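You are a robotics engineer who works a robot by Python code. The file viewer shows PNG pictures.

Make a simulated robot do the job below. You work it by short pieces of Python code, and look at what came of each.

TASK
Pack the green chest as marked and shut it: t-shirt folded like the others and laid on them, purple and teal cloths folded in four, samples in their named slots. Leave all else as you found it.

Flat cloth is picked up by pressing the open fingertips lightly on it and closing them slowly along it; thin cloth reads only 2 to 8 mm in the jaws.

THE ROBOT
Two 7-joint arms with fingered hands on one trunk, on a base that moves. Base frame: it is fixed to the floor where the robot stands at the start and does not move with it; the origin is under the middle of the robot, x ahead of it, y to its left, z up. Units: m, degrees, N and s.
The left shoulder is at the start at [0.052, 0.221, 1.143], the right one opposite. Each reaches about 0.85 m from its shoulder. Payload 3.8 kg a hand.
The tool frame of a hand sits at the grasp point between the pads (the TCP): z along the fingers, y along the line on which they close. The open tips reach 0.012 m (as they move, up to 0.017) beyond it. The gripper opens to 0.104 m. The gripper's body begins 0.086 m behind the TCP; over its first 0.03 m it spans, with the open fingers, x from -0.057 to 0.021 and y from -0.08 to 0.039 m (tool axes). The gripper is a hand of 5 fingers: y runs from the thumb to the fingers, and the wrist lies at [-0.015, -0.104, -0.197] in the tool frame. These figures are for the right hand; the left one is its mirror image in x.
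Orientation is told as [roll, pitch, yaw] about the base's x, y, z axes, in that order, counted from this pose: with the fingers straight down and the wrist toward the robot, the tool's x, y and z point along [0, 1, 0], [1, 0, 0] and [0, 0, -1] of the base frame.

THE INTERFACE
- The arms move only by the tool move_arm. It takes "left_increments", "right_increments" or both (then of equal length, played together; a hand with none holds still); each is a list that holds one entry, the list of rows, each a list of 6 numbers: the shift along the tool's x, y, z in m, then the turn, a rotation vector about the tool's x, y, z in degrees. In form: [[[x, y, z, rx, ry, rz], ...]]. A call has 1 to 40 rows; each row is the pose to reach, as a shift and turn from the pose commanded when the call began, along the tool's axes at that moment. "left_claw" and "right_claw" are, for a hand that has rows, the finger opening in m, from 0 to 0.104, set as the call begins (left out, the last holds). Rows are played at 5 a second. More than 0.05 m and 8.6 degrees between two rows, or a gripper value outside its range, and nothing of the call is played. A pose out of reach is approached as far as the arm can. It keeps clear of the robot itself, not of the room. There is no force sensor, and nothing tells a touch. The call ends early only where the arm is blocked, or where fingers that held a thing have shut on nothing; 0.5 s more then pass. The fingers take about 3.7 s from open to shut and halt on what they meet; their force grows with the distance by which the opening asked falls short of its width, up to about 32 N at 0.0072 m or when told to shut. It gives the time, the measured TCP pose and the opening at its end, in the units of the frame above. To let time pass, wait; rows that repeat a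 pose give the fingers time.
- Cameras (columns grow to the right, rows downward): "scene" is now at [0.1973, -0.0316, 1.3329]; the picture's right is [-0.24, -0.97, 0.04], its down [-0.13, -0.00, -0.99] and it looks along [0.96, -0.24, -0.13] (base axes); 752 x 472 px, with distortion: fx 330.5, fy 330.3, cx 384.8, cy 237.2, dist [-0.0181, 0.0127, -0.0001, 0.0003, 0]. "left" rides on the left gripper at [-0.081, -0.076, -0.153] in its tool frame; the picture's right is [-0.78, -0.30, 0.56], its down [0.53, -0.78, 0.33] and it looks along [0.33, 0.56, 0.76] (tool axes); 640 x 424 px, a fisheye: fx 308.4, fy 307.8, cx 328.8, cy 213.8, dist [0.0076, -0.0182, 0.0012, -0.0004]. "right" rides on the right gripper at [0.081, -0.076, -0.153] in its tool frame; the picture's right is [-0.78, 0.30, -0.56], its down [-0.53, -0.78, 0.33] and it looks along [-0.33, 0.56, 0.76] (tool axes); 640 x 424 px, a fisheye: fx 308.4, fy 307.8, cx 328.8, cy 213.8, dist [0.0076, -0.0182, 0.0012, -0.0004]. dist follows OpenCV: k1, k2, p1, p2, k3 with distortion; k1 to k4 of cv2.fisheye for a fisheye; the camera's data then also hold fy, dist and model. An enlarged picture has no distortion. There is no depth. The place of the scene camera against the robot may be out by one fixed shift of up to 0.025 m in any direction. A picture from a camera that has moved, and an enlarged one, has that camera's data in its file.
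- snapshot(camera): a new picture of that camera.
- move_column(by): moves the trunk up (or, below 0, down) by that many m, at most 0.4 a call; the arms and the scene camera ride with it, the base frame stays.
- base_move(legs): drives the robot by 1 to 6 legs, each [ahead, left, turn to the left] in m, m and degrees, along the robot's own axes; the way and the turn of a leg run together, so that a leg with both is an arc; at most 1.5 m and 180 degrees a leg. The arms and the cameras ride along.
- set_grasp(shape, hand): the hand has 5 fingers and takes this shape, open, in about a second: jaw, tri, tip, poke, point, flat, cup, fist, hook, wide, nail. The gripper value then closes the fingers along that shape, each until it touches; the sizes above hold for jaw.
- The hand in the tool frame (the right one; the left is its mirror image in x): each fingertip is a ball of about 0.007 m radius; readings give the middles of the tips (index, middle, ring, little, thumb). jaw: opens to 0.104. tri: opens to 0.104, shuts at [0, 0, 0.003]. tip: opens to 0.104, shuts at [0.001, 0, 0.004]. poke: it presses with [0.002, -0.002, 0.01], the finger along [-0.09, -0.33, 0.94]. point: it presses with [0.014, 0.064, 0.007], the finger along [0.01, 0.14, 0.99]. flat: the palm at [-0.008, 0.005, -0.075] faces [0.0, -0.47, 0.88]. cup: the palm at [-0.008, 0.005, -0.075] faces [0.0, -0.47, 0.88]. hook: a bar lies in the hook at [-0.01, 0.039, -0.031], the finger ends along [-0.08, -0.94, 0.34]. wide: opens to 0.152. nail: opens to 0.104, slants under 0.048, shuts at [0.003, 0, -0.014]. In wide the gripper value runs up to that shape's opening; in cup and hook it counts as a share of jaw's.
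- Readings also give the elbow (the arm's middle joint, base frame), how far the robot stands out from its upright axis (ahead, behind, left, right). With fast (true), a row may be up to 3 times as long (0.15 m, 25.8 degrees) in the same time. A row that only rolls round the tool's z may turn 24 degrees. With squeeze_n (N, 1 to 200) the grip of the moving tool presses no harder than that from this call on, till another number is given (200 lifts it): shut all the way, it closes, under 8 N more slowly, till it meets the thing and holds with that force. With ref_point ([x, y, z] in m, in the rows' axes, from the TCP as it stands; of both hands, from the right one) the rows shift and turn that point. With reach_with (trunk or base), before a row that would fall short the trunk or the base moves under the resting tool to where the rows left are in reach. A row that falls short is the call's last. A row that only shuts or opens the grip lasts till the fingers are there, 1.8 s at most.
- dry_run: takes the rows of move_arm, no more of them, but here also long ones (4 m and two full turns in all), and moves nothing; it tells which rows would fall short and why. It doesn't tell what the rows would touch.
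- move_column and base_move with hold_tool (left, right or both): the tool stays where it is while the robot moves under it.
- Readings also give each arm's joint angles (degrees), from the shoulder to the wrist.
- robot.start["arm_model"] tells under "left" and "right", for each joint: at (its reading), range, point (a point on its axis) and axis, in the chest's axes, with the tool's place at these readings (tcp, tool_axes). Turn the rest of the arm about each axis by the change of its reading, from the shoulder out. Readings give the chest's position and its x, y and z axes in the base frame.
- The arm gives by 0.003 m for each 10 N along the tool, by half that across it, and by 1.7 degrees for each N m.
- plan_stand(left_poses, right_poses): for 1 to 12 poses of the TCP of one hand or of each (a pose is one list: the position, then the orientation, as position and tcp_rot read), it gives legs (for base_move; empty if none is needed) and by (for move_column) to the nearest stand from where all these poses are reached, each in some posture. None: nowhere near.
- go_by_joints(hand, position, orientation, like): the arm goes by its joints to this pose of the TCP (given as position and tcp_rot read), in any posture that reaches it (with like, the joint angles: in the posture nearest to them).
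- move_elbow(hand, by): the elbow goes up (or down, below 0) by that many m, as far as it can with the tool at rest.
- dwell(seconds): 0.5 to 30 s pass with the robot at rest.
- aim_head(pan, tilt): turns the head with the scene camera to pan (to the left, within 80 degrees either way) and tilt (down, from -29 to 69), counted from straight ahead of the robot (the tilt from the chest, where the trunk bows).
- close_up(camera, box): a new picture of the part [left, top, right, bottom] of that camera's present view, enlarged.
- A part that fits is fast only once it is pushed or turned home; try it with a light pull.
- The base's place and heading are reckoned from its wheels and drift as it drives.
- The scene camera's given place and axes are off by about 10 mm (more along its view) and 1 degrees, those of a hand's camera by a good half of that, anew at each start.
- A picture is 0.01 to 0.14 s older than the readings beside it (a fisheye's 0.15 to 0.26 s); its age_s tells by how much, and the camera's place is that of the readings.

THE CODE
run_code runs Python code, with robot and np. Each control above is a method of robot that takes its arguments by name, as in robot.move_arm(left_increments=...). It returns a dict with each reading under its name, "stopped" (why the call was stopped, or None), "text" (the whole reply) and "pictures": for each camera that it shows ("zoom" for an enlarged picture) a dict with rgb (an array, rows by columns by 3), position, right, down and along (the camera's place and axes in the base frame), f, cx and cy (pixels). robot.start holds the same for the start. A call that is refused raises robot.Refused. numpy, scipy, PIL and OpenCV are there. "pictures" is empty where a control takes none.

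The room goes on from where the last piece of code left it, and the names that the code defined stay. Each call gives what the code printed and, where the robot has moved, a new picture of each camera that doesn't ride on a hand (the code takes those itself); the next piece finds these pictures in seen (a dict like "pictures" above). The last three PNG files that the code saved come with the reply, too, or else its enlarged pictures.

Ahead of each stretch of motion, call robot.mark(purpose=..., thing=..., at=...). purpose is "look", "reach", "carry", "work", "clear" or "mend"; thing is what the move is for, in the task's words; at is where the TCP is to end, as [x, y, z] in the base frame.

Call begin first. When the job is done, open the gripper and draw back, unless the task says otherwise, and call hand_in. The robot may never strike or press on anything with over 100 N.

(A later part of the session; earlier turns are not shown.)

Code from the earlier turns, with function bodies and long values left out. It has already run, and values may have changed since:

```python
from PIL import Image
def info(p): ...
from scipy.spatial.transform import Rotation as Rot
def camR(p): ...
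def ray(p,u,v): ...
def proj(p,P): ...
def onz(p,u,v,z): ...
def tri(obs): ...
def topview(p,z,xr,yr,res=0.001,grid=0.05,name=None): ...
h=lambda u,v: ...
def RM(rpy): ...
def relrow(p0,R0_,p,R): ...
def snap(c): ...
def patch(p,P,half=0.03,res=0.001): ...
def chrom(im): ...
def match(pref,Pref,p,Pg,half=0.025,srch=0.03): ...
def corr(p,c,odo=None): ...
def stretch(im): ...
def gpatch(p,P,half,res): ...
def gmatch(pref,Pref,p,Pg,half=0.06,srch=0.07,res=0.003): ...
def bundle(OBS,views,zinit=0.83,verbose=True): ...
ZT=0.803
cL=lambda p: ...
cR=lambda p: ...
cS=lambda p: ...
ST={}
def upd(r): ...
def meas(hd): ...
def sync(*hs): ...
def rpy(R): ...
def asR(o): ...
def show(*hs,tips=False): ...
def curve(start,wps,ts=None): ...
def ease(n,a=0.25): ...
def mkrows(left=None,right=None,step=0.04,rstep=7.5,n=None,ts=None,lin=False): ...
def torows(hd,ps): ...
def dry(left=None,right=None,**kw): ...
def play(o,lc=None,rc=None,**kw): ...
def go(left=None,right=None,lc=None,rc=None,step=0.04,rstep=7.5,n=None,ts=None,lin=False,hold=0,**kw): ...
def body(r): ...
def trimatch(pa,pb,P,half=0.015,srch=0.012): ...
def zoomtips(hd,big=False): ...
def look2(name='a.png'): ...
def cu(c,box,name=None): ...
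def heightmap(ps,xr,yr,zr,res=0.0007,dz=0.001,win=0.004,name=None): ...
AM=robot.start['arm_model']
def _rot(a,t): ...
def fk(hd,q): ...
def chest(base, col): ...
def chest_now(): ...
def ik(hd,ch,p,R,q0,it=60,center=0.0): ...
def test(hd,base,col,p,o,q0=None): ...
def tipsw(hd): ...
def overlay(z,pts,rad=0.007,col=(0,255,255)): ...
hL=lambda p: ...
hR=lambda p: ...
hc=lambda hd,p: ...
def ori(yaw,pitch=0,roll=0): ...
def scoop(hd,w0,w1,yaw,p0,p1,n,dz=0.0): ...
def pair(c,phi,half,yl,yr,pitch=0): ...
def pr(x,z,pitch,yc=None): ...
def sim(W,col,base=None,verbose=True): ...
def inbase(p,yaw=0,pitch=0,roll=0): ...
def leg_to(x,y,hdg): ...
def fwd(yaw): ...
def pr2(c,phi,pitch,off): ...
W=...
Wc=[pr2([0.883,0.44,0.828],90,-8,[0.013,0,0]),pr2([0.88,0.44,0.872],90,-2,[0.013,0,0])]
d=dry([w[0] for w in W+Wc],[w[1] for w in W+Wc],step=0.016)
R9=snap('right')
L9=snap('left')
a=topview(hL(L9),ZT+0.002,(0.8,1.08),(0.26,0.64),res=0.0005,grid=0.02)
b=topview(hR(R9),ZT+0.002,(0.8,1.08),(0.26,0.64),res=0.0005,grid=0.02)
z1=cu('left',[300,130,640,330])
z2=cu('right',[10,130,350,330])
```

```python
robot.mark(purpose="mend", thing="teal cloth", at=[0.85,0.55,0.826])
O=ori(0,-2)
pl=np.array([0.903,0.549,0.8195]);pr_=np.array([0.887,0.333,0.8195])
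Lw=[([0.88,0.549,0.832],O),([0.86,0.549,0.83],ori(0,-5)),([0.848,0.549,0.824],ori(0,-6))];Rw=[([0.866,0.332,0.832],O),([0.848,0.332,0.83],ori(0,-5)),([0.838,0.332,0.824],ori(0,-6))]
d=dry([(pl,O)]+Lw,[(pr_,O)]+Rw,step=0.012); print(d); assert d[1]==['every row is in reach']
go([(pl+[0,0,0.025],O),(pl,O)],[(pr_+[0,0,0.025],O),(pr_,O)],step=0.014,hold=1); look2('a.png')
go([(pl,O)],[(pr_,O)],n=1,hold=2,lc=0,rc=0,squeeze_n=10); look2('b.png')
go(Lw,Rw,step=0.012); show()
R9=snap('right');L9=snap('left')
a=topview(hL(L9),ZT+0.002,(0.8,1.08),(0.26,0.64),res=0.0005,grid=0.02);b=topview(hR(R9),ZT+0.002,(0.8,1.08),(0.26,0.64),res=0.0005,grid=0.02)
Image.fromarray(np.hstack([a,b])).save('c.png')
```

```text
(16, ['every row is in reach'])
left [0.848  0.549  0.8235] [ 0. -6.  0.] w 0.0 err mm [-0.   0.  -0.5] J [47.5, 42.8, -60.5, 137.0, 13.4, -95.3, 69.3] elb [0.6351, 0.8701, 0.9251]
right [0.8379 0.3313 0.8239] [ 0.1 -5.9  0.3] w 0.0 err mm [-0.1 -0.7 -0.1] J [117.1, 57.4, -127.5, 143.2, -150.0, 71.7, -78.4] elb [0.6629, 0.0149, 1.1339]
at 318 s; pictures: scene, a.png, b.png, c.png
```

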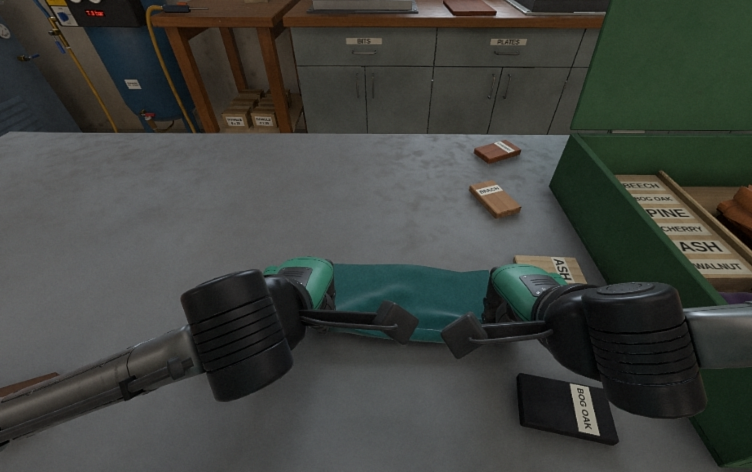

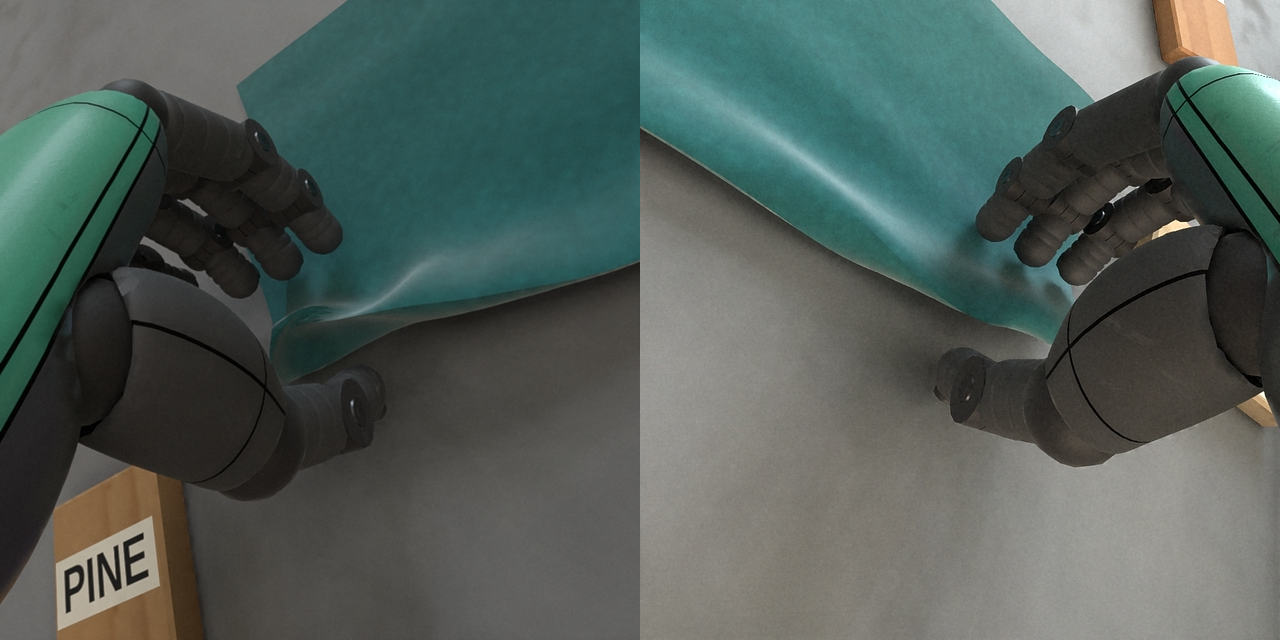

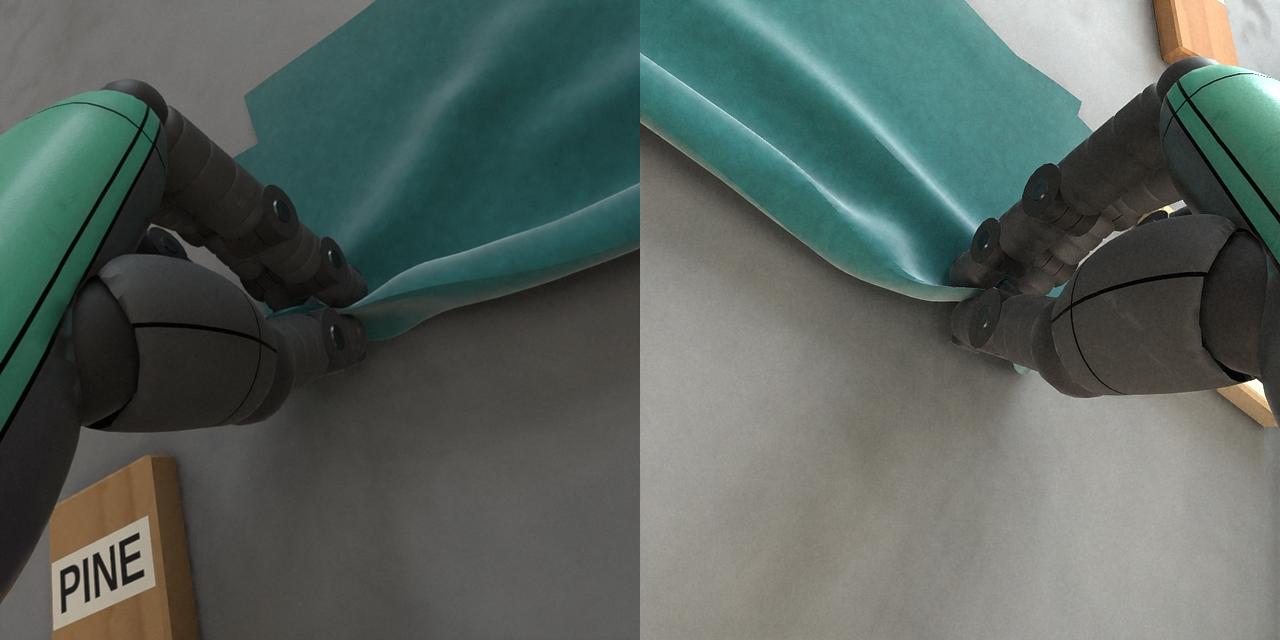

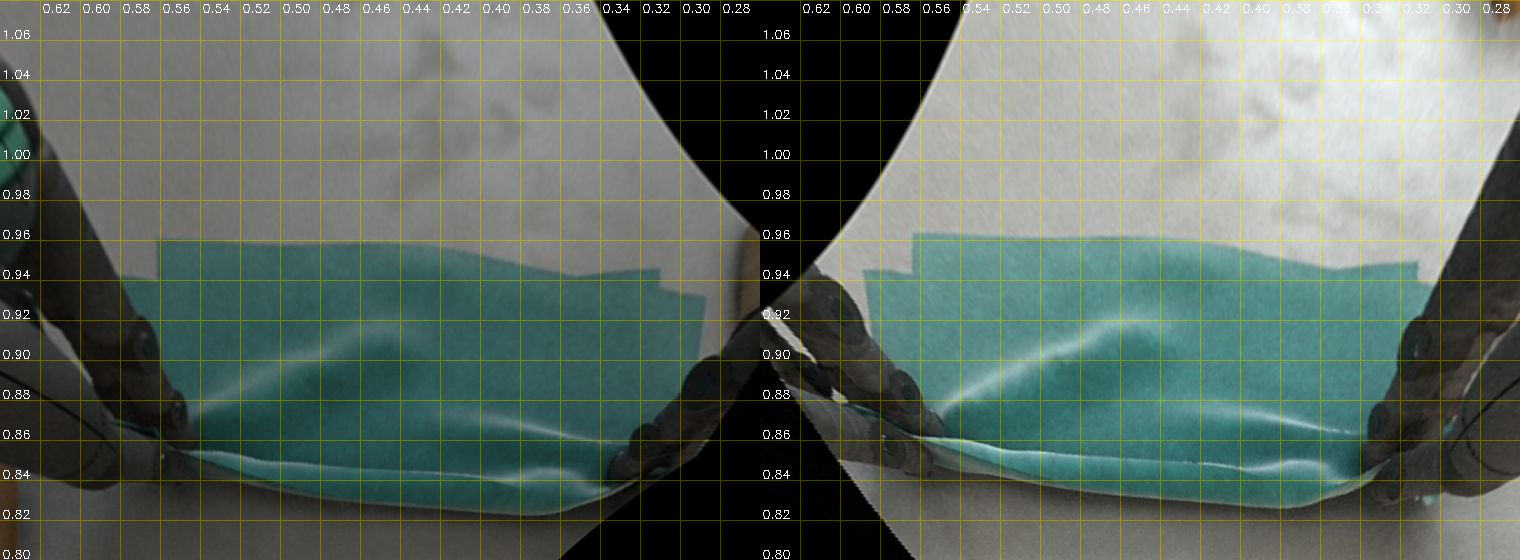

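```python
show('left','right')
```

```text
left [0.848  0.549  0.8235] [ 0. -6.  0.] w 0.0 err mm [-0.   0.  -0.5] J [47.5, 42.8, -60.5, 137.0, 13.4, -95.3, 69.3] elb [0.6351, 0.8701, 0.9251]
right [0.8379 0.3313 0.8239] [ 0.1 -5.9  0.3] w 0.0 err mm [-0.1 -0.7 -0.1] J [117.1, 57.4, -127.5, 143.2, -150.0, 71.7, -78.4] elb [0.6629, 0.0149, 1.1339]
at 318 s; pictures: none, as the robot has not moved
```

```python
s=snap('scene'); Image.fromarray(s['rgb']).save('s.png')
look2('a.png')
z=cu('scene',[250,150,520,330],'z.png')
```

```text
at 318 s; pictures: s.png, a.png, z.png
```

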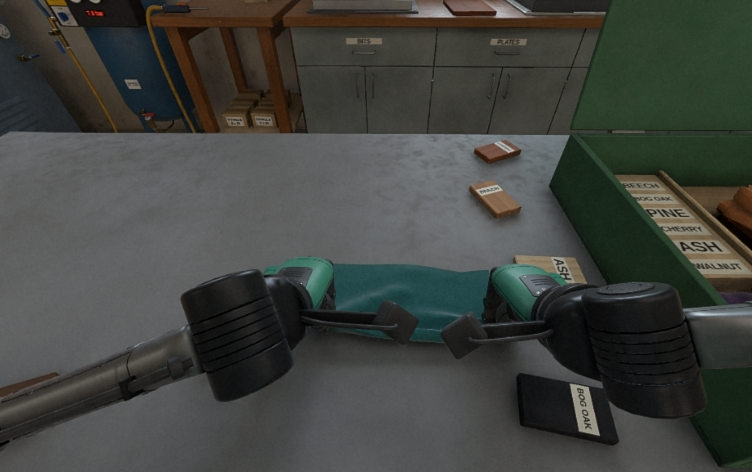

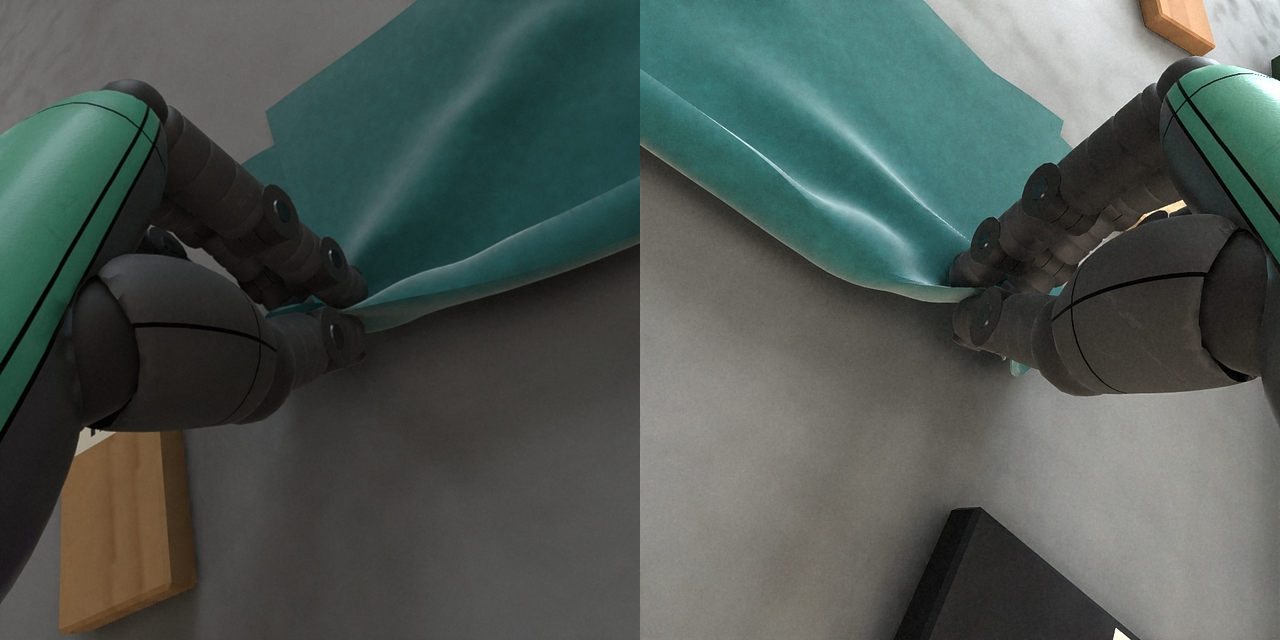

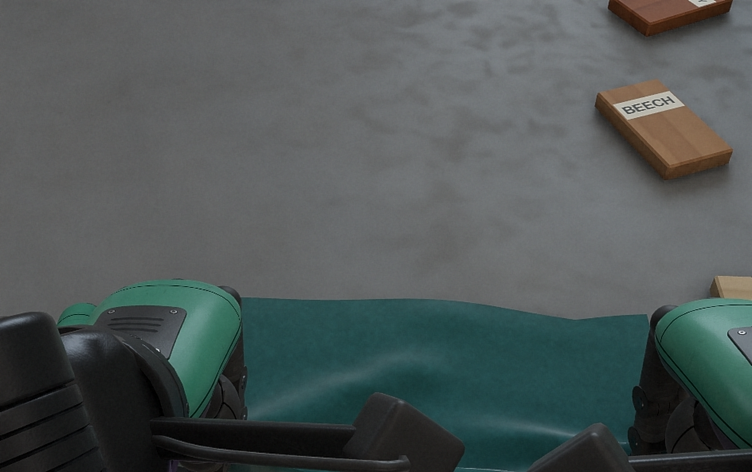

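```python
robot.mark(purpose='clear',thing='teal cloth',at=[0.83,0.332,0.88])
L=[([0.844,0.549,0.824],ori(0,-4)),([0.840,0.549,0.826],ori(0,-2)),([0.838,0.549,0.84],ori(0,-1)),([0.838,0.549,0.88],ori(0,0))]
Rr=[([0.834,0.332,0.824],ori(0,-4)),([0.830,0.332,0.826],ori(0,-2)),([0.828,0.332,0.84],ori(0,-1)),([0.83,0.332,0.88],ori(0,0))]
print(dry(L,Rr))
go(L,Rr,lc=0.034,rc=0.034,ts=[0.3,0.55,0.75,1.0],n=11,lin=True)
show('left','right'); look2('a.png')
```

```text
(2, ['every row is in reach'])
left [0.8378 0.549  0.8795] [ 0.  -0.3 -0.1] w 0.0357 err mm [-0.2  0.  -0.5] J [54.0, 38.7, -52.9, 138.4, 28.2, -106.8, 66.8] elb [0.664, 0.854, 0.9361]
right [0.8312 0.3317 0.8794] [-0.4  0.2  0.3] w 0.0329 err mm [ 1.2 -0.3 -0.6] J [127.5, 59.2, -121.5, 143.8, -127.3, 72.3, -88.1] elb [0.6479, 0.0101, 1.165]
at 321 s; pictures: scene, a.png
```

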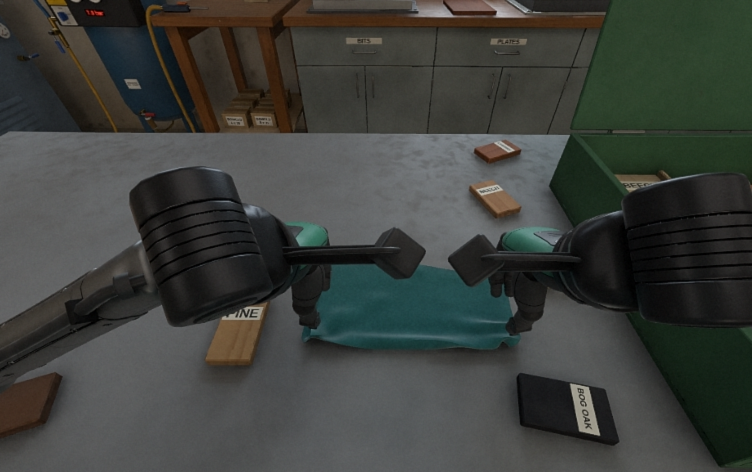

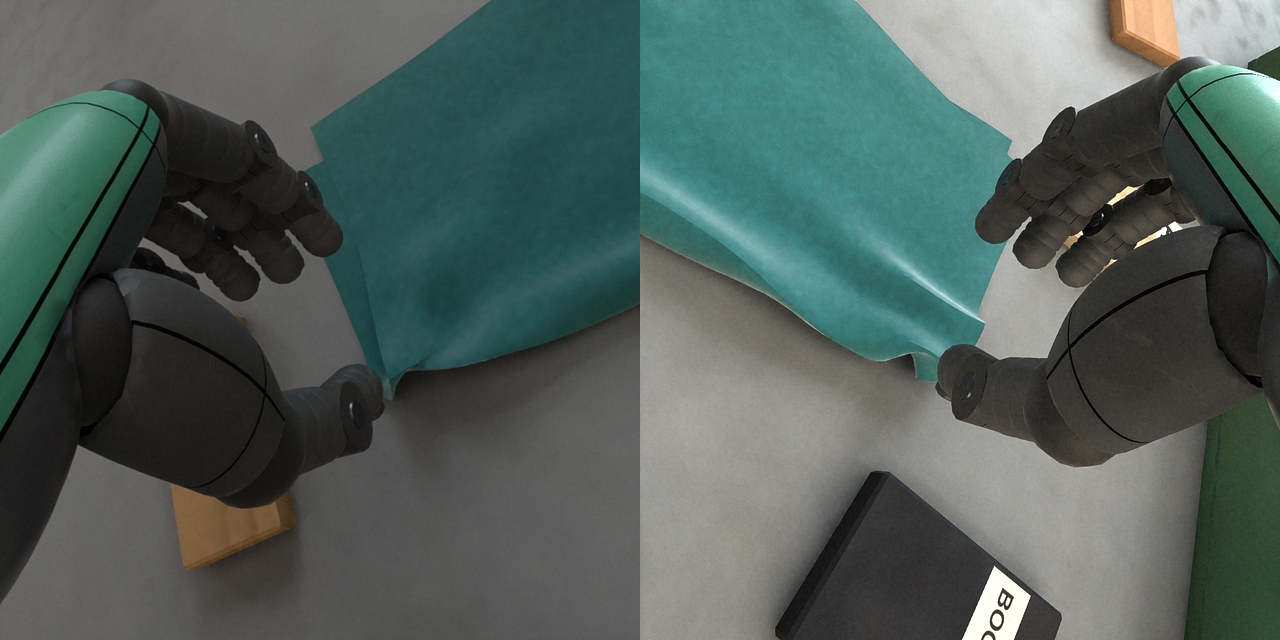

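```python
pl,pr,ps=cL(snap('left')),cR(snap('right')),cS(cu('scene',[270,230,550,380]))
H,C=heightmap([pl,pr],(0.79,0.99),(0.27,0.61),(0.795,0.84),res=0.0006,name='h.png')
topview(ps,0.808,(0.76,1.0),(0.24,0.64),0.0005,0.02,'t.png')
a=topview(pl,0.806,(0.76,1.0),(0.24,0.64),0.0007,0.02); b=topview(pr,0.806,(0.76,1.0),(0.24,0.64),0.0007,0.02)
Image.fromarray(np.hstack([a,b])).save('u.png')
```

```text
at 321 s; pictures: h.png, t.png, u.png
```

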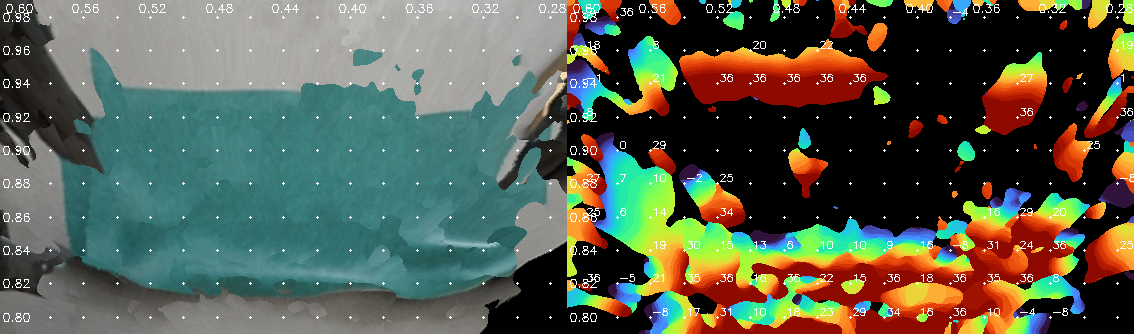

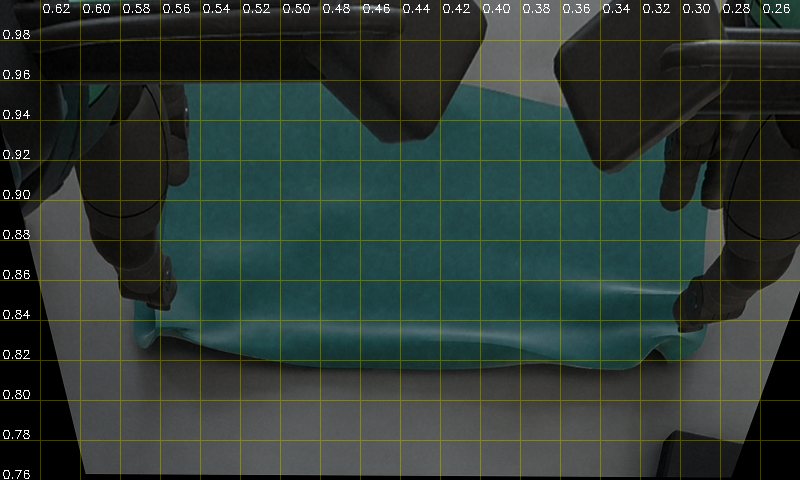

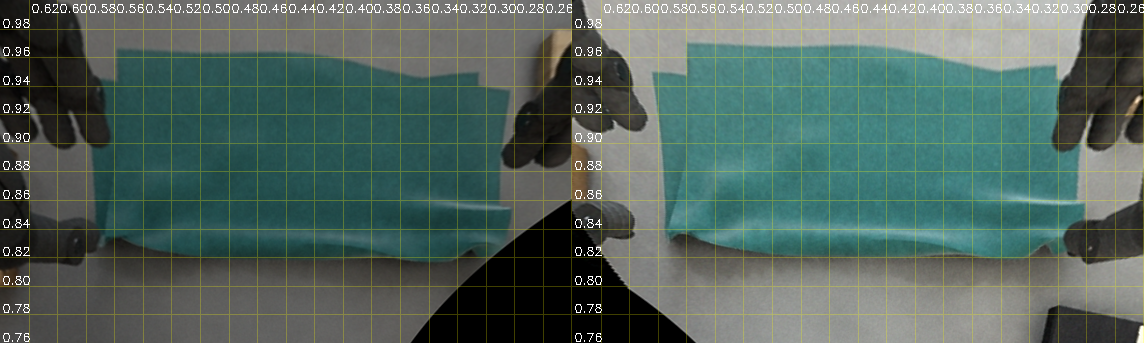

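```python
L=[([0.85,0.66,0.94],ori(0,-3)),([0.86,0.80,0.98],ori(0,-8))]
Rr=[([0.86,0.37,0.90],ori(-35,0)),([0.885,0.446,0.865],ori(-88,-0.5))]
print(dry(L,Rr))
for hd in('left','right'): print([j['range'] for j in robot.start['arm_model'][hd]['joints']] if 'joints' in robot.start['arm_model'][hd] else robot.start['arm_model'][hd])
```

```text
(15, ['every row is in reach'])
{'at': [144.28, 22.77, -90.81, 41.03, 93.65, -97.55, 18.57], 'range': [[-66.0, 170.0], [-23.0, 147.0], [-147.0, 147.0], [2.0, 144.0], [-164.0, 164.0], [-115.0, 115.0], [-172.0, 172.0]], 'point': [[0.0397, 0.1521, 0.0002], [0.0397, 0.2211, 0.0002], [0.0868, 0.255, 0.0658], [0.2038, 0.3069, 0.2279], [0.2679, 0.3021, 0.316], [0.3932, 0.2322, 0.4868], [0.4325, 0.2319, 0.4483]], 'axis': [[0.0, -1.0, 0.0], [-0.812, 0.0, 0.5836], [-0.5381, -0.3871, -0.7487], [0.8088, 0.013, -0.588], [-0.5617, 0.3133, -0.7657], [-0.2254, -0.9485, -0.2227], [-0.7153, 0.0059, 0.6988]], 'slides': [False, False, False, False, False, False, False], 'tcp': [0.5261, 0.2159, 0.3076], 'tool_axes': [[0.003, 1.0, -0.0053], [0.9886, -0.0021, 0.1507], [0.1507, -0.0057, -0.9886]]}
{'at': [142.69, 44.92, -85.01, 74.94, -87.57, 100.58, -149.65], 'range': [[-66.0, 170.0], [-23.0, 147.0], [-147.0, 147.0], [2.0, 144.0], [-164.0, 164.0], [-115.0, 115.0], [-172.0, 172.0]], 'point': [[0.0397, -0.1521, 0.0002], [0.0397, -0.2211, 0.0002], [0.0773, -0.2829, 0.0496], [0.1755, -0.4064, 0.1828], [0.2329, -0.3798, 0.2716], [0.3347, -0.2687, 0.4361], [0.3742, -0.2685, 0.3978]], 'axis': [[0.0, -1.0, 0.0], [0.7955, 0.0, -0.6059], [0.429, -0.7061, 0.5633], [-0.8297, -0.0615, 0.5548], [0.4563, 0.4978, 0.7376], [-0.3564, 0.8617, -0.361], [0.7177, 0.0051, -0.6963]], 'slides': [False, False, False, False, False, False, False], 'tcp': [0.4682, -0.2527, 0.2574],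 'tool_axes': [[-0.0053, 1.0, 0.0019], [0.988, 0.005, 0.1542], [0.1541, 0.0027, -0.988]]}
at 321 s; pictures: scene
```

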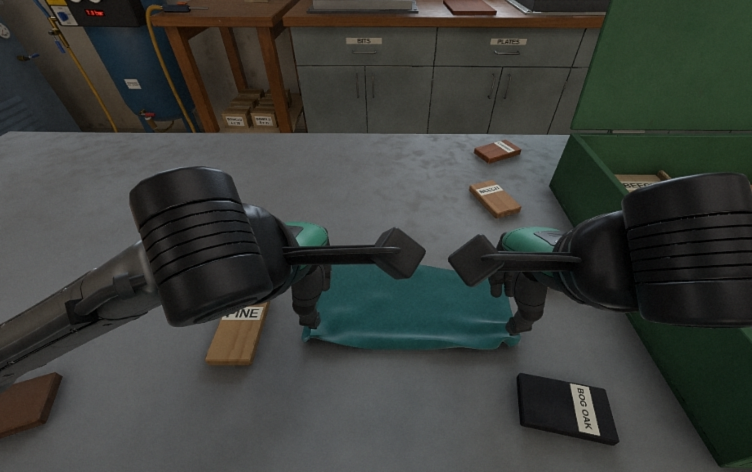

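```python
robot.mark(purpose='reach',thing='teal cloth',at=[0.885,0.446,0.865])
go(L,Rr,rc=0.048)
show('left','right')
p=hR(snap('right')); topview(p,0.807,(0.78,1.0),(0.26,0.64),0.0005,0.02,'t.png'); Image.fromarray(p['rgb']).save('r.png')
print(np.round(tipsw('right'),4))
```

```text
left [0.8599 0.8008 0.9795] [-0.1 -8.  -0.2] w 0.0357 err mm [-0.1  0.8 -0.5] J [46.0, 117.5, -31.2, 137.9, 78.3, -41.9, 47.3] elb [0.4359, 0.9559, 1.218]
right [0.8847 0.4463 0.8644] [ -0.1  -0.6 -87.7] w 0.0465 err mm [-0.3  0.3 -0.6] J [116.0, 4.1, -113.1, 88.0, -82.1, 105.9, -14.0] elb [0.7731, 0.255, 1.169]
[[0.8918 0.4156 0.8603]
 [0.8746 0.4148 0.8609]
 [0.8596 0.4143 0.8648]
 [0.8436 0.4117 0.8771]
 [0.8842 0.4787 0.8609]]
at 325 s; pictures: scene, t.png, r.png
```

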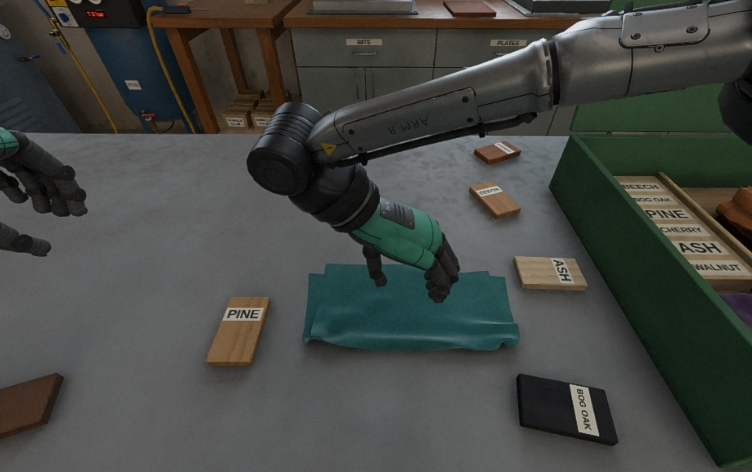

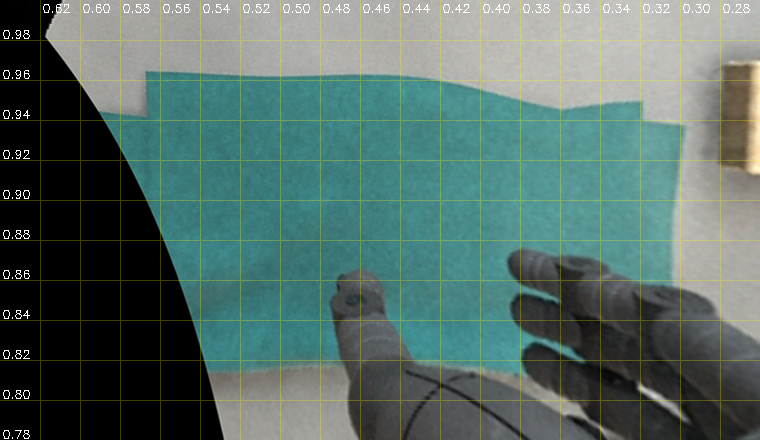

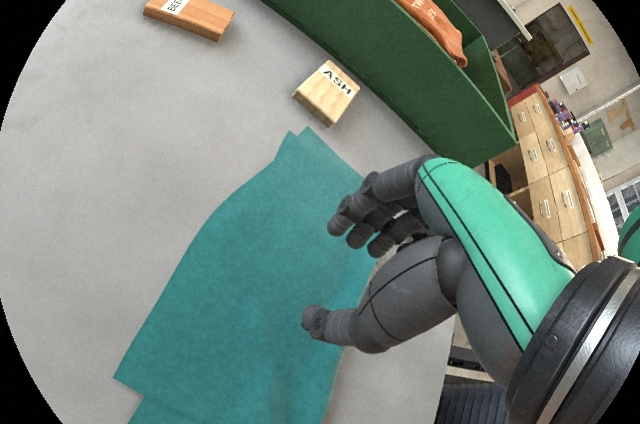

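```python
o=ori(-88,-0.5); c=np.array([0.889,0.444,0.811])
robot.mark(purpose='reach',thing='teal cloth',at=c.tolist())
go(right=[(c+[0,0,0.012],o),(c,o)],n=6,ts=[0.7,1.0])
show('right',tips=True)
a=zoomtips('right')['rgb']
robot.mark(purpose='work',thing='teal cloth',at=(c-0.023*fwd(-88)).tolist())
go(right=[(c-0.023*fwd(-88),o)],rc=0.0,n=9,lin=True,squeeze_n=12)
show('right',tips=True)
b=zoomtips('right')['rgb']; Image.fromarray(np.hstack([a,b])).save('a.png')
```

```text
right [0.8883 0.4437 0.8143] [  0.1  -0.3 -87.6] w 0.0469 err mm [-0.7 -0.3  3.3] J [110.9, 2.9, -116.5, 85.6, -86.0, 101.6, -13.6] elb [0.7771, 0.26, 1.142]
   tips [[0.0059, 0.0309, 0.0044], [-0.0113, 0.031, 0.0038], [-0.0264, 0.031, 0.0], [-0.0425, 0.0331, -0.0123], [0.0008, -0.0324, 0.0032]]
right [0.8876 0.4649 0.8156] [  0.2  -0.6 -87.8] w 0.0 err mm [-0.6 -2.1  4.6] J [110.0, -1.1, -115.6, 81.5, -85.4, 102.8, -13.5] elb [0.776, 0.2812, 1.137]
   tips [[0.0066, 0.0032, 0.0041], [-0.0106, 0.0032, 0.0048], [-0.0266, 0.0013, 0.0013], [-0.0421, 0.0027, -0.0126], [-0.0007, -0.0128, 0.004]]
at 329 s; pictures: scene, a.png
```

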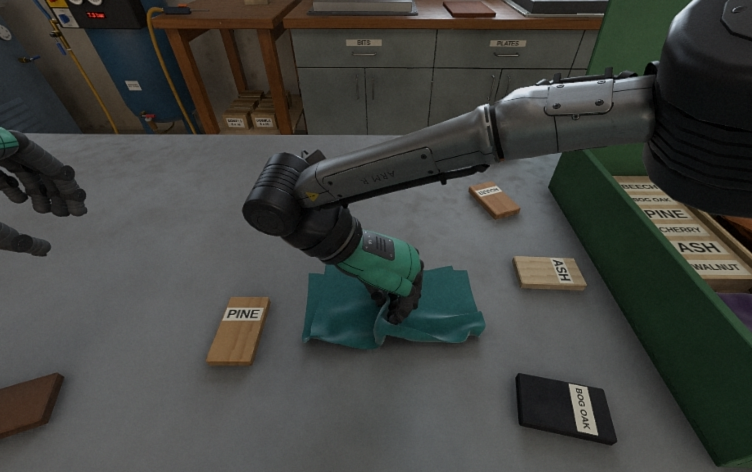

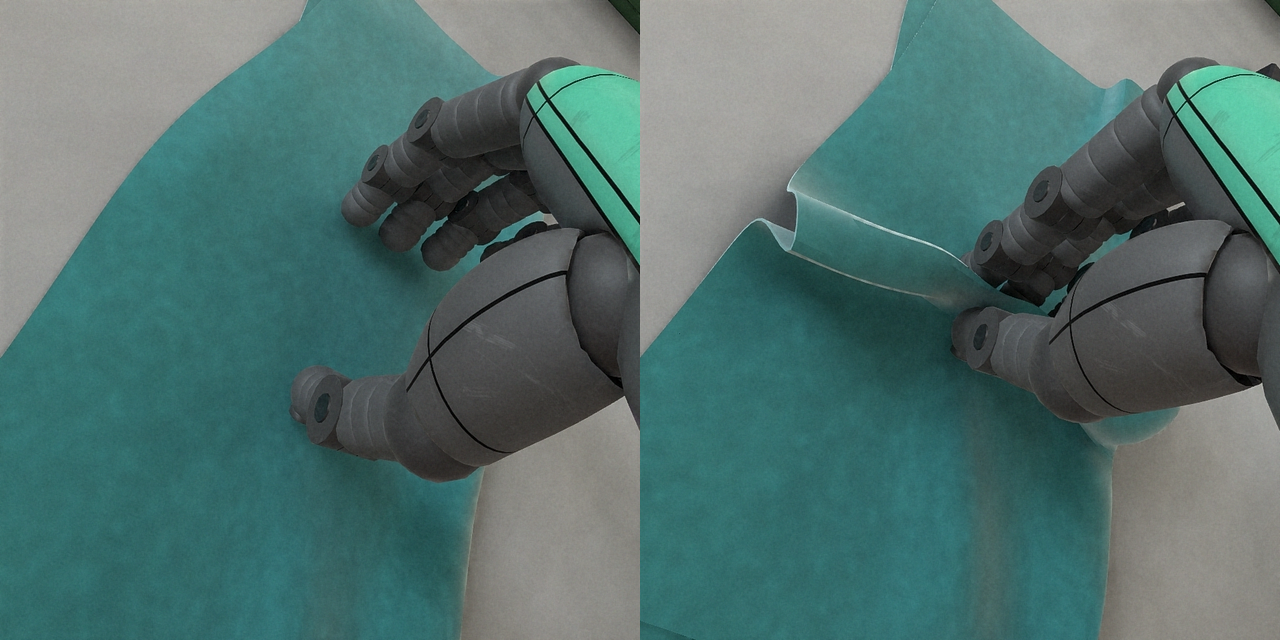

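```python
robot.mark(purpose='work',thing='teal cloth',at=[0.888,0.462,0.98])
go(right=[([0.888,0.465,0.85],o),([0.888,0.462,0.98],o)],step=0.022)
show('right',tips=True)
b=snap('right')['rgb']; a=snap('left')['rgb']; Image.fromarray(np.hstack([a,b])).save('a.png')
```

```text
right [0.8867 0.4613 0.9795] [  0.1  -0.6 -87.5] w 0.0 err mm [-1.3 -0.7 -0.5] J [134.0, 0.5, -114.2, 83.9, -67.0, 108.8, -22.0] elb [0.739, 0.273, 1.2509]
   tips [[0.0051, 0.0045, 0.0044], [-0.0102, 0.0045, 0.0054], [-0.0264, 0.0001, 0.0012], [-0.0421, 0.0027, -0.0126], [-0.0009, -0.0109, 0.0026]]
at 331 s; pictures: scene, a.png
```

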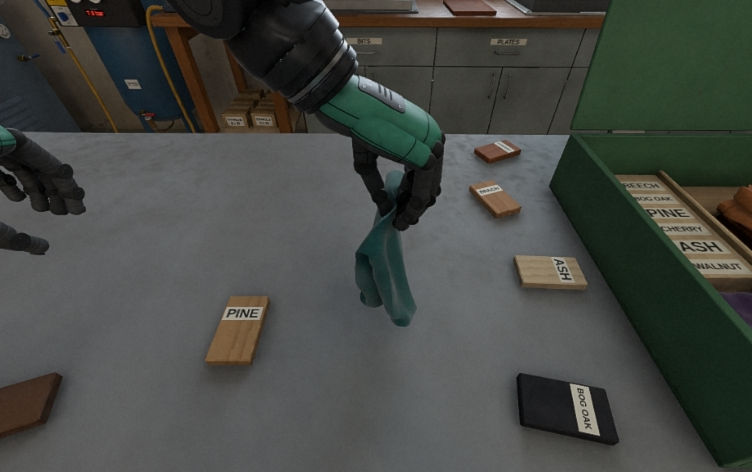

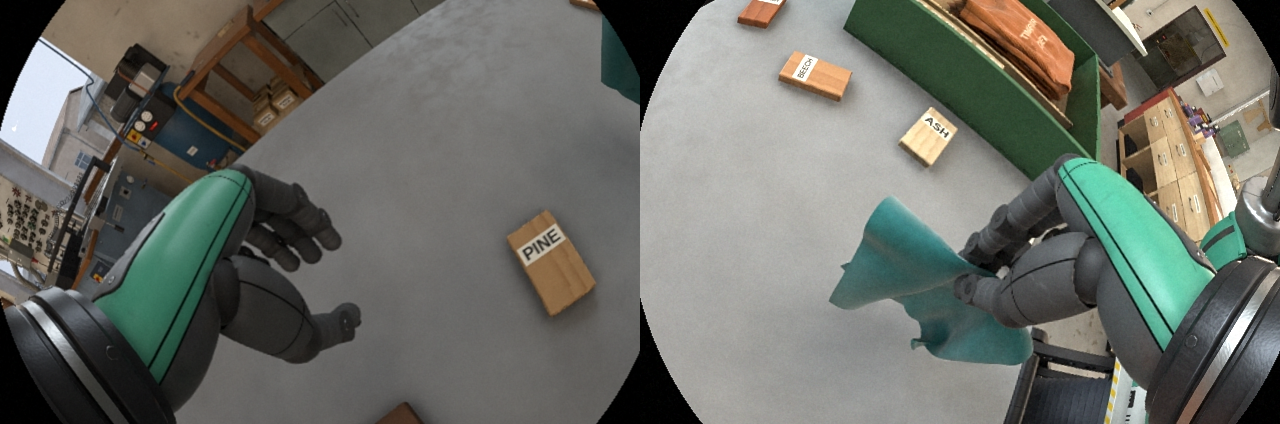

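```python
z=cu('scene',[290,150,490,340],'z.png'); z2=cu('right',[160,170,420,400],'y.png')
b=ST['robot x, y, heading']; print(b, ST.keys())
for base in ([0.419,0.468,0],[0.40,0.36,0],[0.38,0.30,0],[0.36,0.25,0]):
    print(base)
    sim([(None,w) for w in [([0.86,0.40,1.05],ori(-70)),([0.82,0.25,1.08],ori(-35)),([0.77,0.05,1.08],ori(0)),([0.762,0.035,0.97],ori(2)),([0.82,0.035,0.90],ori(3,6)),([0.865,0.033,0.85],ori(3,15))]],1.11,base)
```

```text
[0.4192, 0.4681, 0.1] dict_keys(['stopped', 't', 'left_position', 'left_tcp_rot', 'left_width', 'left_shape', 'left_fingertips', 'left_joint angles', 'left_elbow', 'right_position', 'right_tcp_rot', 'right_width', 'right_shape', 'right_fingertips', 'right_joint angles', 'right_elbow', 'trunk travel left (down, up)', 'robot x, y, heading', 'stands out', 'chest position', 'chest axes', 'head pan, tilt', "left joints allow a turn about the tool's z of", "right joints allow a turn about the tool's z of"])
[0.419, 0.468, 0]
r e0 [145, 17, -110, 103, -72, 109, -37] elb [0.7  0.19 1.29] 
r e0 [156, 62, -110, 133, -89, 102, -82] elb [0.59 0.   1.23] 
r e0 [164, 110, -105, 127, -91, 102, -162] elb [ 0.46 -0.04  1.03] 
r e4 [112, 125, -84, 135, -90, 69, -170] elb [ 0.34 -0.01  1.08] 
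r e0 [107, 110, -94, 124, -97, 62, -167] elb [ 0.41 -0.04  1.09] 
r e0 [103, 94, -98, 110, -97, 63, -165] elb [ 0.49 -0.05  1.1 ] 
[0.4, 0.36, 0]
r e0 [140, -3, -107, 80, -71, 111, -39] elb [0.7  0.18 1.28] 
r e0 [149, 38, -104, 123, -84, 100, -69] elb [ 0.64 -0.02  1.28] 
r e0 [155, 97, -103, 137, -88, 94, -140] elb [ 0.47 -0.15  1.09] 
r e15 [150, 112, -116, 142, -101, 85, -150] elb [ 0.42 -0.14  1.03] 
r e0 [144, 100, -130, 134, -110, 71, -145] elb [ 0.46 -0.15  1.07] 
r e0 [140, 80, -138, 118, -102, 60, -143] elb [ 0.54 -0.14  1.13] 
[0.38, 0.3, 0]
r e0 [137, -18, -109, 58, -71, 113, -46] elb [0.67 0.19 1.25] 
r e0 [148, 25, -104, 112, -82, 98, -67] elb [ 0.64 -0.02  1.3 ] 
r e0 [153, 84, -104, 137, -88, 90, -127] elb [ 0.49 -0.21  1.15] 
r e19 [149, 95, -120, 142, -101, 80, -134] elb [ 0.46 -0.21  1.09] 
r e0 [141, 84, -130, 134, -111, 66, -129] elb [ 0.5  -0.21  1.12] 
r e0 [134, 67, -133, 117, -101, 58, -132] elb [ 0.57 -0.18  1.16] 
[0.36, 0.25, 0]
r e26 [130, -21, -101, 51, -82, 113, -47] elb [0.66 0.16 1.22] 
r e0 [138, 16, -96, 101, -88, 104, -66] elb [ 0.66 -0.02  1.27] 
r e0 [139, 72, -92, 134, -91, 89, -118] elb [ 0.52 -0.24  1.17] 
r e12 [131, 81, -104, 142, -105, 78, -120] elb [ 0.49 -0.26  1.13] 
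r e0 [122, 73, -112, 131, -113, 68, -120] elb [ 0.53 -0.24  1.13] 
r e0 [117, 61, -114, 113, -105, 64, -127] elb [ 0.59 -0.21  1.14]
at 332 s; pictures: z.png, y.png
```

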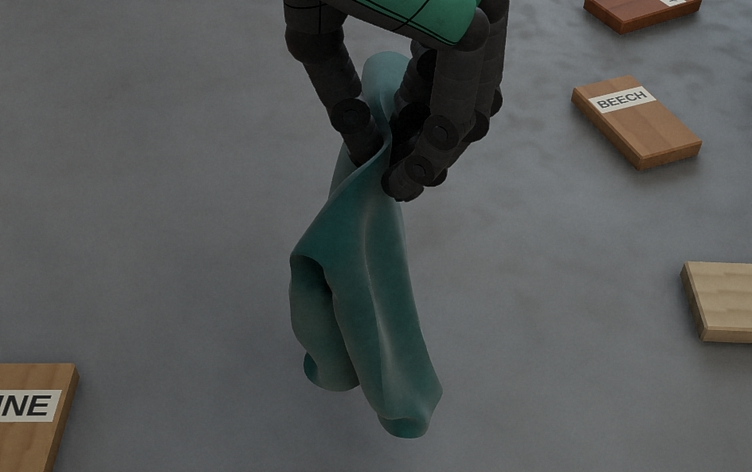

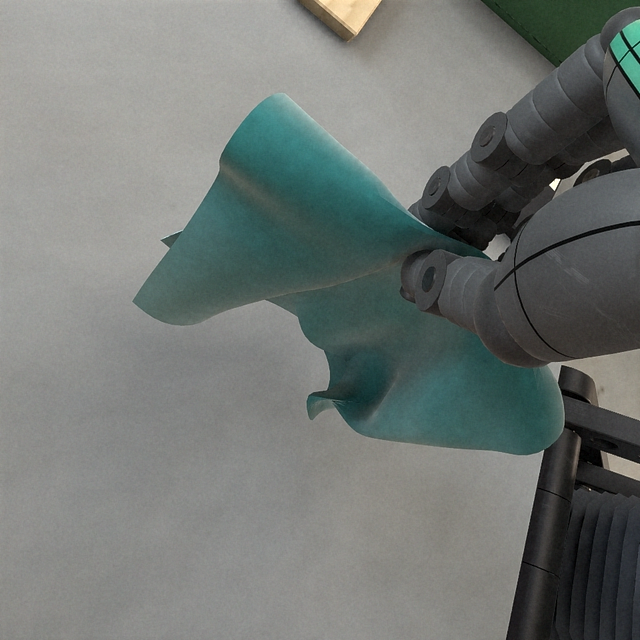

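```python
s=cS(snap('scene'))
approx={'CHERRY':(1.32,0.20),'BEECH':(1.125,0.25),'ASH':(0.94,0.21),'BOG OAK':(0.745,0.265),'PINE':(0.85,0.66),'WALNUT':(0.745,0.89)}
ims=[]; ZP={}
for k,(x,y) in approx.items():
    uv=proj(s,np.array([x,y,0.81])); u,v=int(uv[0]),int(uv[1]); u=min(max(u,75),752-75); v=min(max(v,47),472-47)
    z=cS(cu('scene',[u-75,v-47,u+75,v+47])); ZP[k]=z
    ims.append(topview(z,0.816,(x-0.08,x+0.08),(y-0.08,y+0.08),0.0004,0.02))
ims=[i[:399,:399] for i in ims]
Image.fromarray(np.vstack([np.hstack(ims[:3]),np.hstack(ims[3:])])).save('t.png')
print(ST['left_fingertips'])
```

```text
[[-0.0054, 0.0249, 0.0042], [0.0112, 0.0245, 0.0042], [0.0277, 0.025, -0.0006], [0.0425, 0.0258, -0.0118], [0.0003, -0.0255, 0.0026]]
at 332 s; pictures: t.png
```

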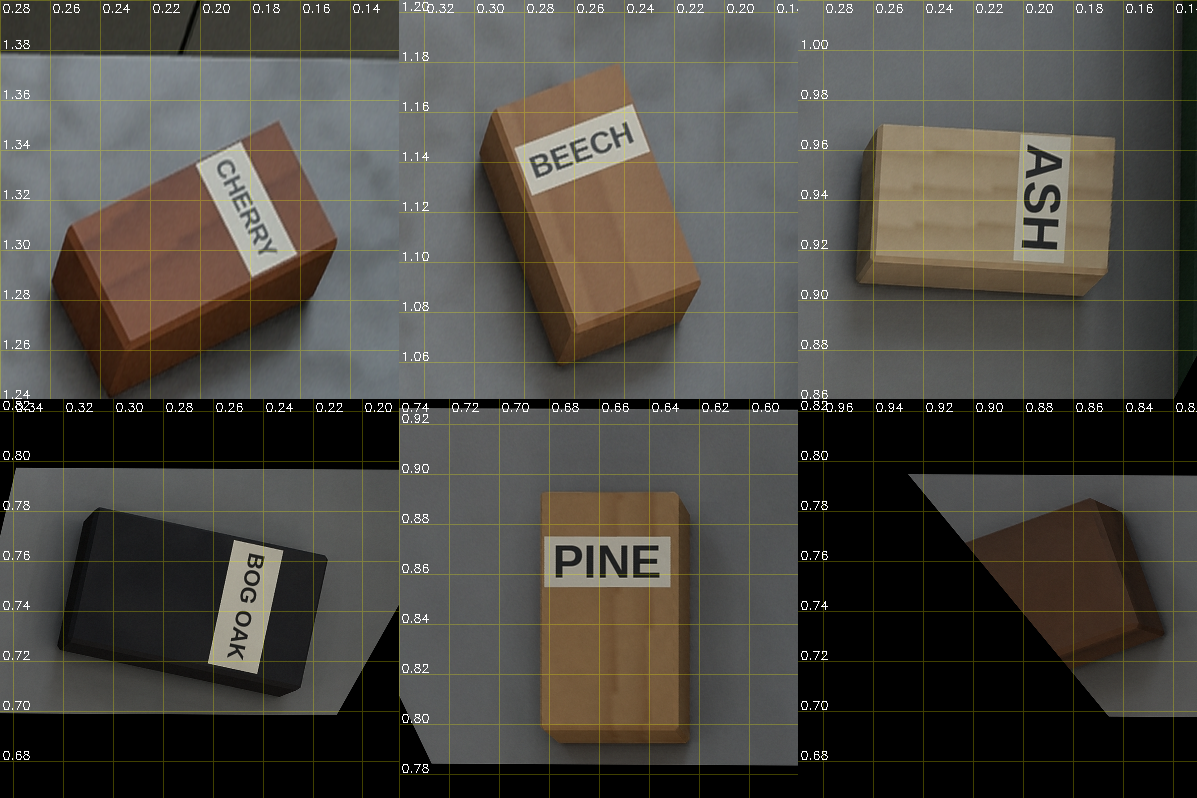

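```python
SAM={'CHERRY':(1.307,0.199,-62.8),'BEECH':(1.126,0.251,20.3),'ASH':(0.9406,0.2124,-93.1),'BOG OAK':(0.7455,0.2654,-101.6),'PINE':(0.845,0.6554,0.),'WALNUT':(0.743,0.888,111.)}
SLOT={'WALNUT':0.928,'ASH':0.967,'CHERRY':1.006,'PINE':1.046,'BOG OAK':1.085,'BEECH':1.125}
def bfk(hd,Q):
    m=AM[hd]; N=len(Q); R=np.tile(np.eye(3),(N,1,1)); t=np.zeros((N,3)); pts=[]; axs=[]
    for j,(a,p,q0) in enumerate(zip(m['axis'],m['point'],m['at'])):
        a=np.array(a)/np.linalg.norm(a); p=np.array(p); pts.append(R@p+t); axs.append(R@a)
        K=np.array([[0,-a[2],a[1]],[a[2],0,-a[0]],[-a[1],a[0],0]]); th=np.radians(Q[:,j]-q0)[:,None,None]
        Ri=np.eye(3)+np.sin(th)*K+(1-np.cos(th))*(K@K)
        t=np.einsum('nij,nj->ni',R,p-Ri@p)+t; R=R@Ri
    return R@np.array(m['tcp'])+t,R@np.array(m['tool_axes']).T,np.stack(pts,1),np.stack(axs,1)
def bik(hd,P,R,Q0,it=50,mg=3,center=0.2):
    rg=np.array(AM[hd]['range']); lo,hi=rg[:,0]+mg,rg[:,1]-mg; Q=np.clip(Q0.copy(),lo,hi)
    for k in range(it+1):
        p,r,pts,axs=bfk(hd,Q); e=np.c_[P-p,0.2*Rot.from_matrix(R@r.transpose(0,2,1)).as_rotvec()]
        if k==it: break
        J=np.concatenate([np.cross(axs,p[:,None]-pts),0.2*axs],2).transpose(0,2,1); w=np.ones_like(Q)
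        g=-center*((Q-rg.mean(1))/(rg[:,1]-rg[:,0])*2)**5*(k<it-6)
        for _ in range(2):
            Jw=J*w[:,None]; gw=g*w
            dq=gw+np.einsum('nij,ni->nj',Jw,np.linalg.solve(Jw@Jw.transpose(0,2,1)+2e-4*np.eye(6),(e-np.einsum('nij,nj->ni',Jw,gw))[...,None])[...,0])
            w=np.where(((Q>=hi)&(dq>0))|((Q<=lo)&(dq<0)),0,w)
        dq*=np.minimum(1,0.35/np.maximum(1e-9,np.abs(dq).max(1)))[:,None]; Q=np.clip(Q+np.degrees(dq),lo,hi)
    return Q,np.linalg.norm(e,axis=1),pts
def solve(hd,base,col,poses,ns=24,seed=0):
    c,Rc=chest(base,col); rg=np.array(AM[hd]['range']); rs=np.random.RandomState(seed)
    P=np.repeat([Rc.T@(np.array(p)-c) for p,R in poses],ns,0); R=np.repeat([Rc.T@R for p,R in poses],ns,0)
    Q0=rg[:,0]+(rg[:,1]-rg[:,0])*rs.uniform(0.1,0.9,(len(P),7))
    Q,e,pts=bik(hd,P,R,Q0); W=pts@Rc.T+c
    return Q.reshape(-1,ns,7),e.reshape(-1,ns),W.reshape(-1,ns,7,3)
def hand_R(hd,d,n,al,opt):
    d=np.array(d,float); n=np.array(n,float); a=np.radians(al); z=-n*np.cos(a)+d*np.sin(a); i=-d*np.cos(a)-n*np.sin(a)
    x=i*(1 if hd=='right' else -1)*(1 if opt=='A' else -1); return np.c_[x,np.cross(z,x),z]
def pickpose(hd,name,end,al,opt,inset=0.014):
    x,y,a=SAM[name]; u=fwd(a)*(1 if end=='label' else -1)
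    return np.array([x,y,0.811])+u*(0.0475-inset),hand_R(hd,-u,[0,0,1],al,opt)
def inspose(hd,name,al,opt,z=0.897): return np.array([SLOT[name],0.06,z]),hand_R(hd,[0,0,-1],[-1,0,0],al,opt)
import time; t0=time.time()
for hd in('left','right'):
  for opt in 'AB':
    print('INSERT',hd,opt,'y_tool',np.round(inspose(hd,'ASH',45,opt)[1][:,1],1))
    for col in (1.0,1.11,1.25):
      s_=''
      for by in (-0.14,0.0,0.15,0.3,0.45,0.6):
        Q,e,W=solve(hd,[0.40,by,0],col,[inspose(hd,n,45,opt) for n in('WALNUT','CHERRY','BEECH')],ns=16)
        s_+=f' by{by}:'+''.join('#' if ((e[i]<0.002)&(W[i,:,3,2]>0.98)).any() else ('+' if (e[i]<0.002).any() else '.') for i in range(3))
      print('  col',col,s_)
print(time.time()-t0)
```

```text
INSERT left A y_tool [0. 1. 0.]
  col 1.0  by-0.14:### by0.0:### by0.15:##. by0.3:... by0.45:... by0.6:...
  col 1.11  by-0.14:### by0.0:### by0.15:##. by0.3:... by0.45:... by0.6:...
  col 1.25  by-0.14:### by0.0:##. by0.15:#.. by0.3:... by0.45:... by0.6:...
INSERT left B y_tool [ 0. -1. -0.]
  col 1.0  by-0.14:### by0.0:### by0.15:##+ by0.3:### by0.45:... by0.6:...
  col 1.11  by-0.14:### by0.0:### by0.15:### by0.3:##. by0.45:... by0.6:...
  col 1.25  by-0.14:### by0.0:### by0.15:##. by0.3:##. by0.45:... by0.6:...
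INSERT right A y_tool [ 0. -1. -0.]
  col 1.0  by-0.14:... by0.0:### by0.15:### by0.3:### by0.45:### by0.6:###
  col 1.11  by-0.14:... by0.0:##. by0.15:### by0.3:### by0.45:### by0.6:###
  col 1.25  by-0.14:... by0.0:#.. by0.15:##. by0.3:### by0.45:### by0.6:##.
INSERT right B y_tool [0. 1. 0.]
  col 1.0  by-0.14:### by0.0:##+ by0.15:### by0.3:### by0.45:### by0.6:##.
  col 1.11  by-0.14:### by0.0:### by0.15:### by0.3:### by0.45:### by0.6:##.
  col 1.25  by-0.14:##. by0.0:##. by0.15:### by0.3:### by0.45:##. by0.6:#..
1.9860899448394775
at 332 s; pictures: none, as the robot has not moved
```

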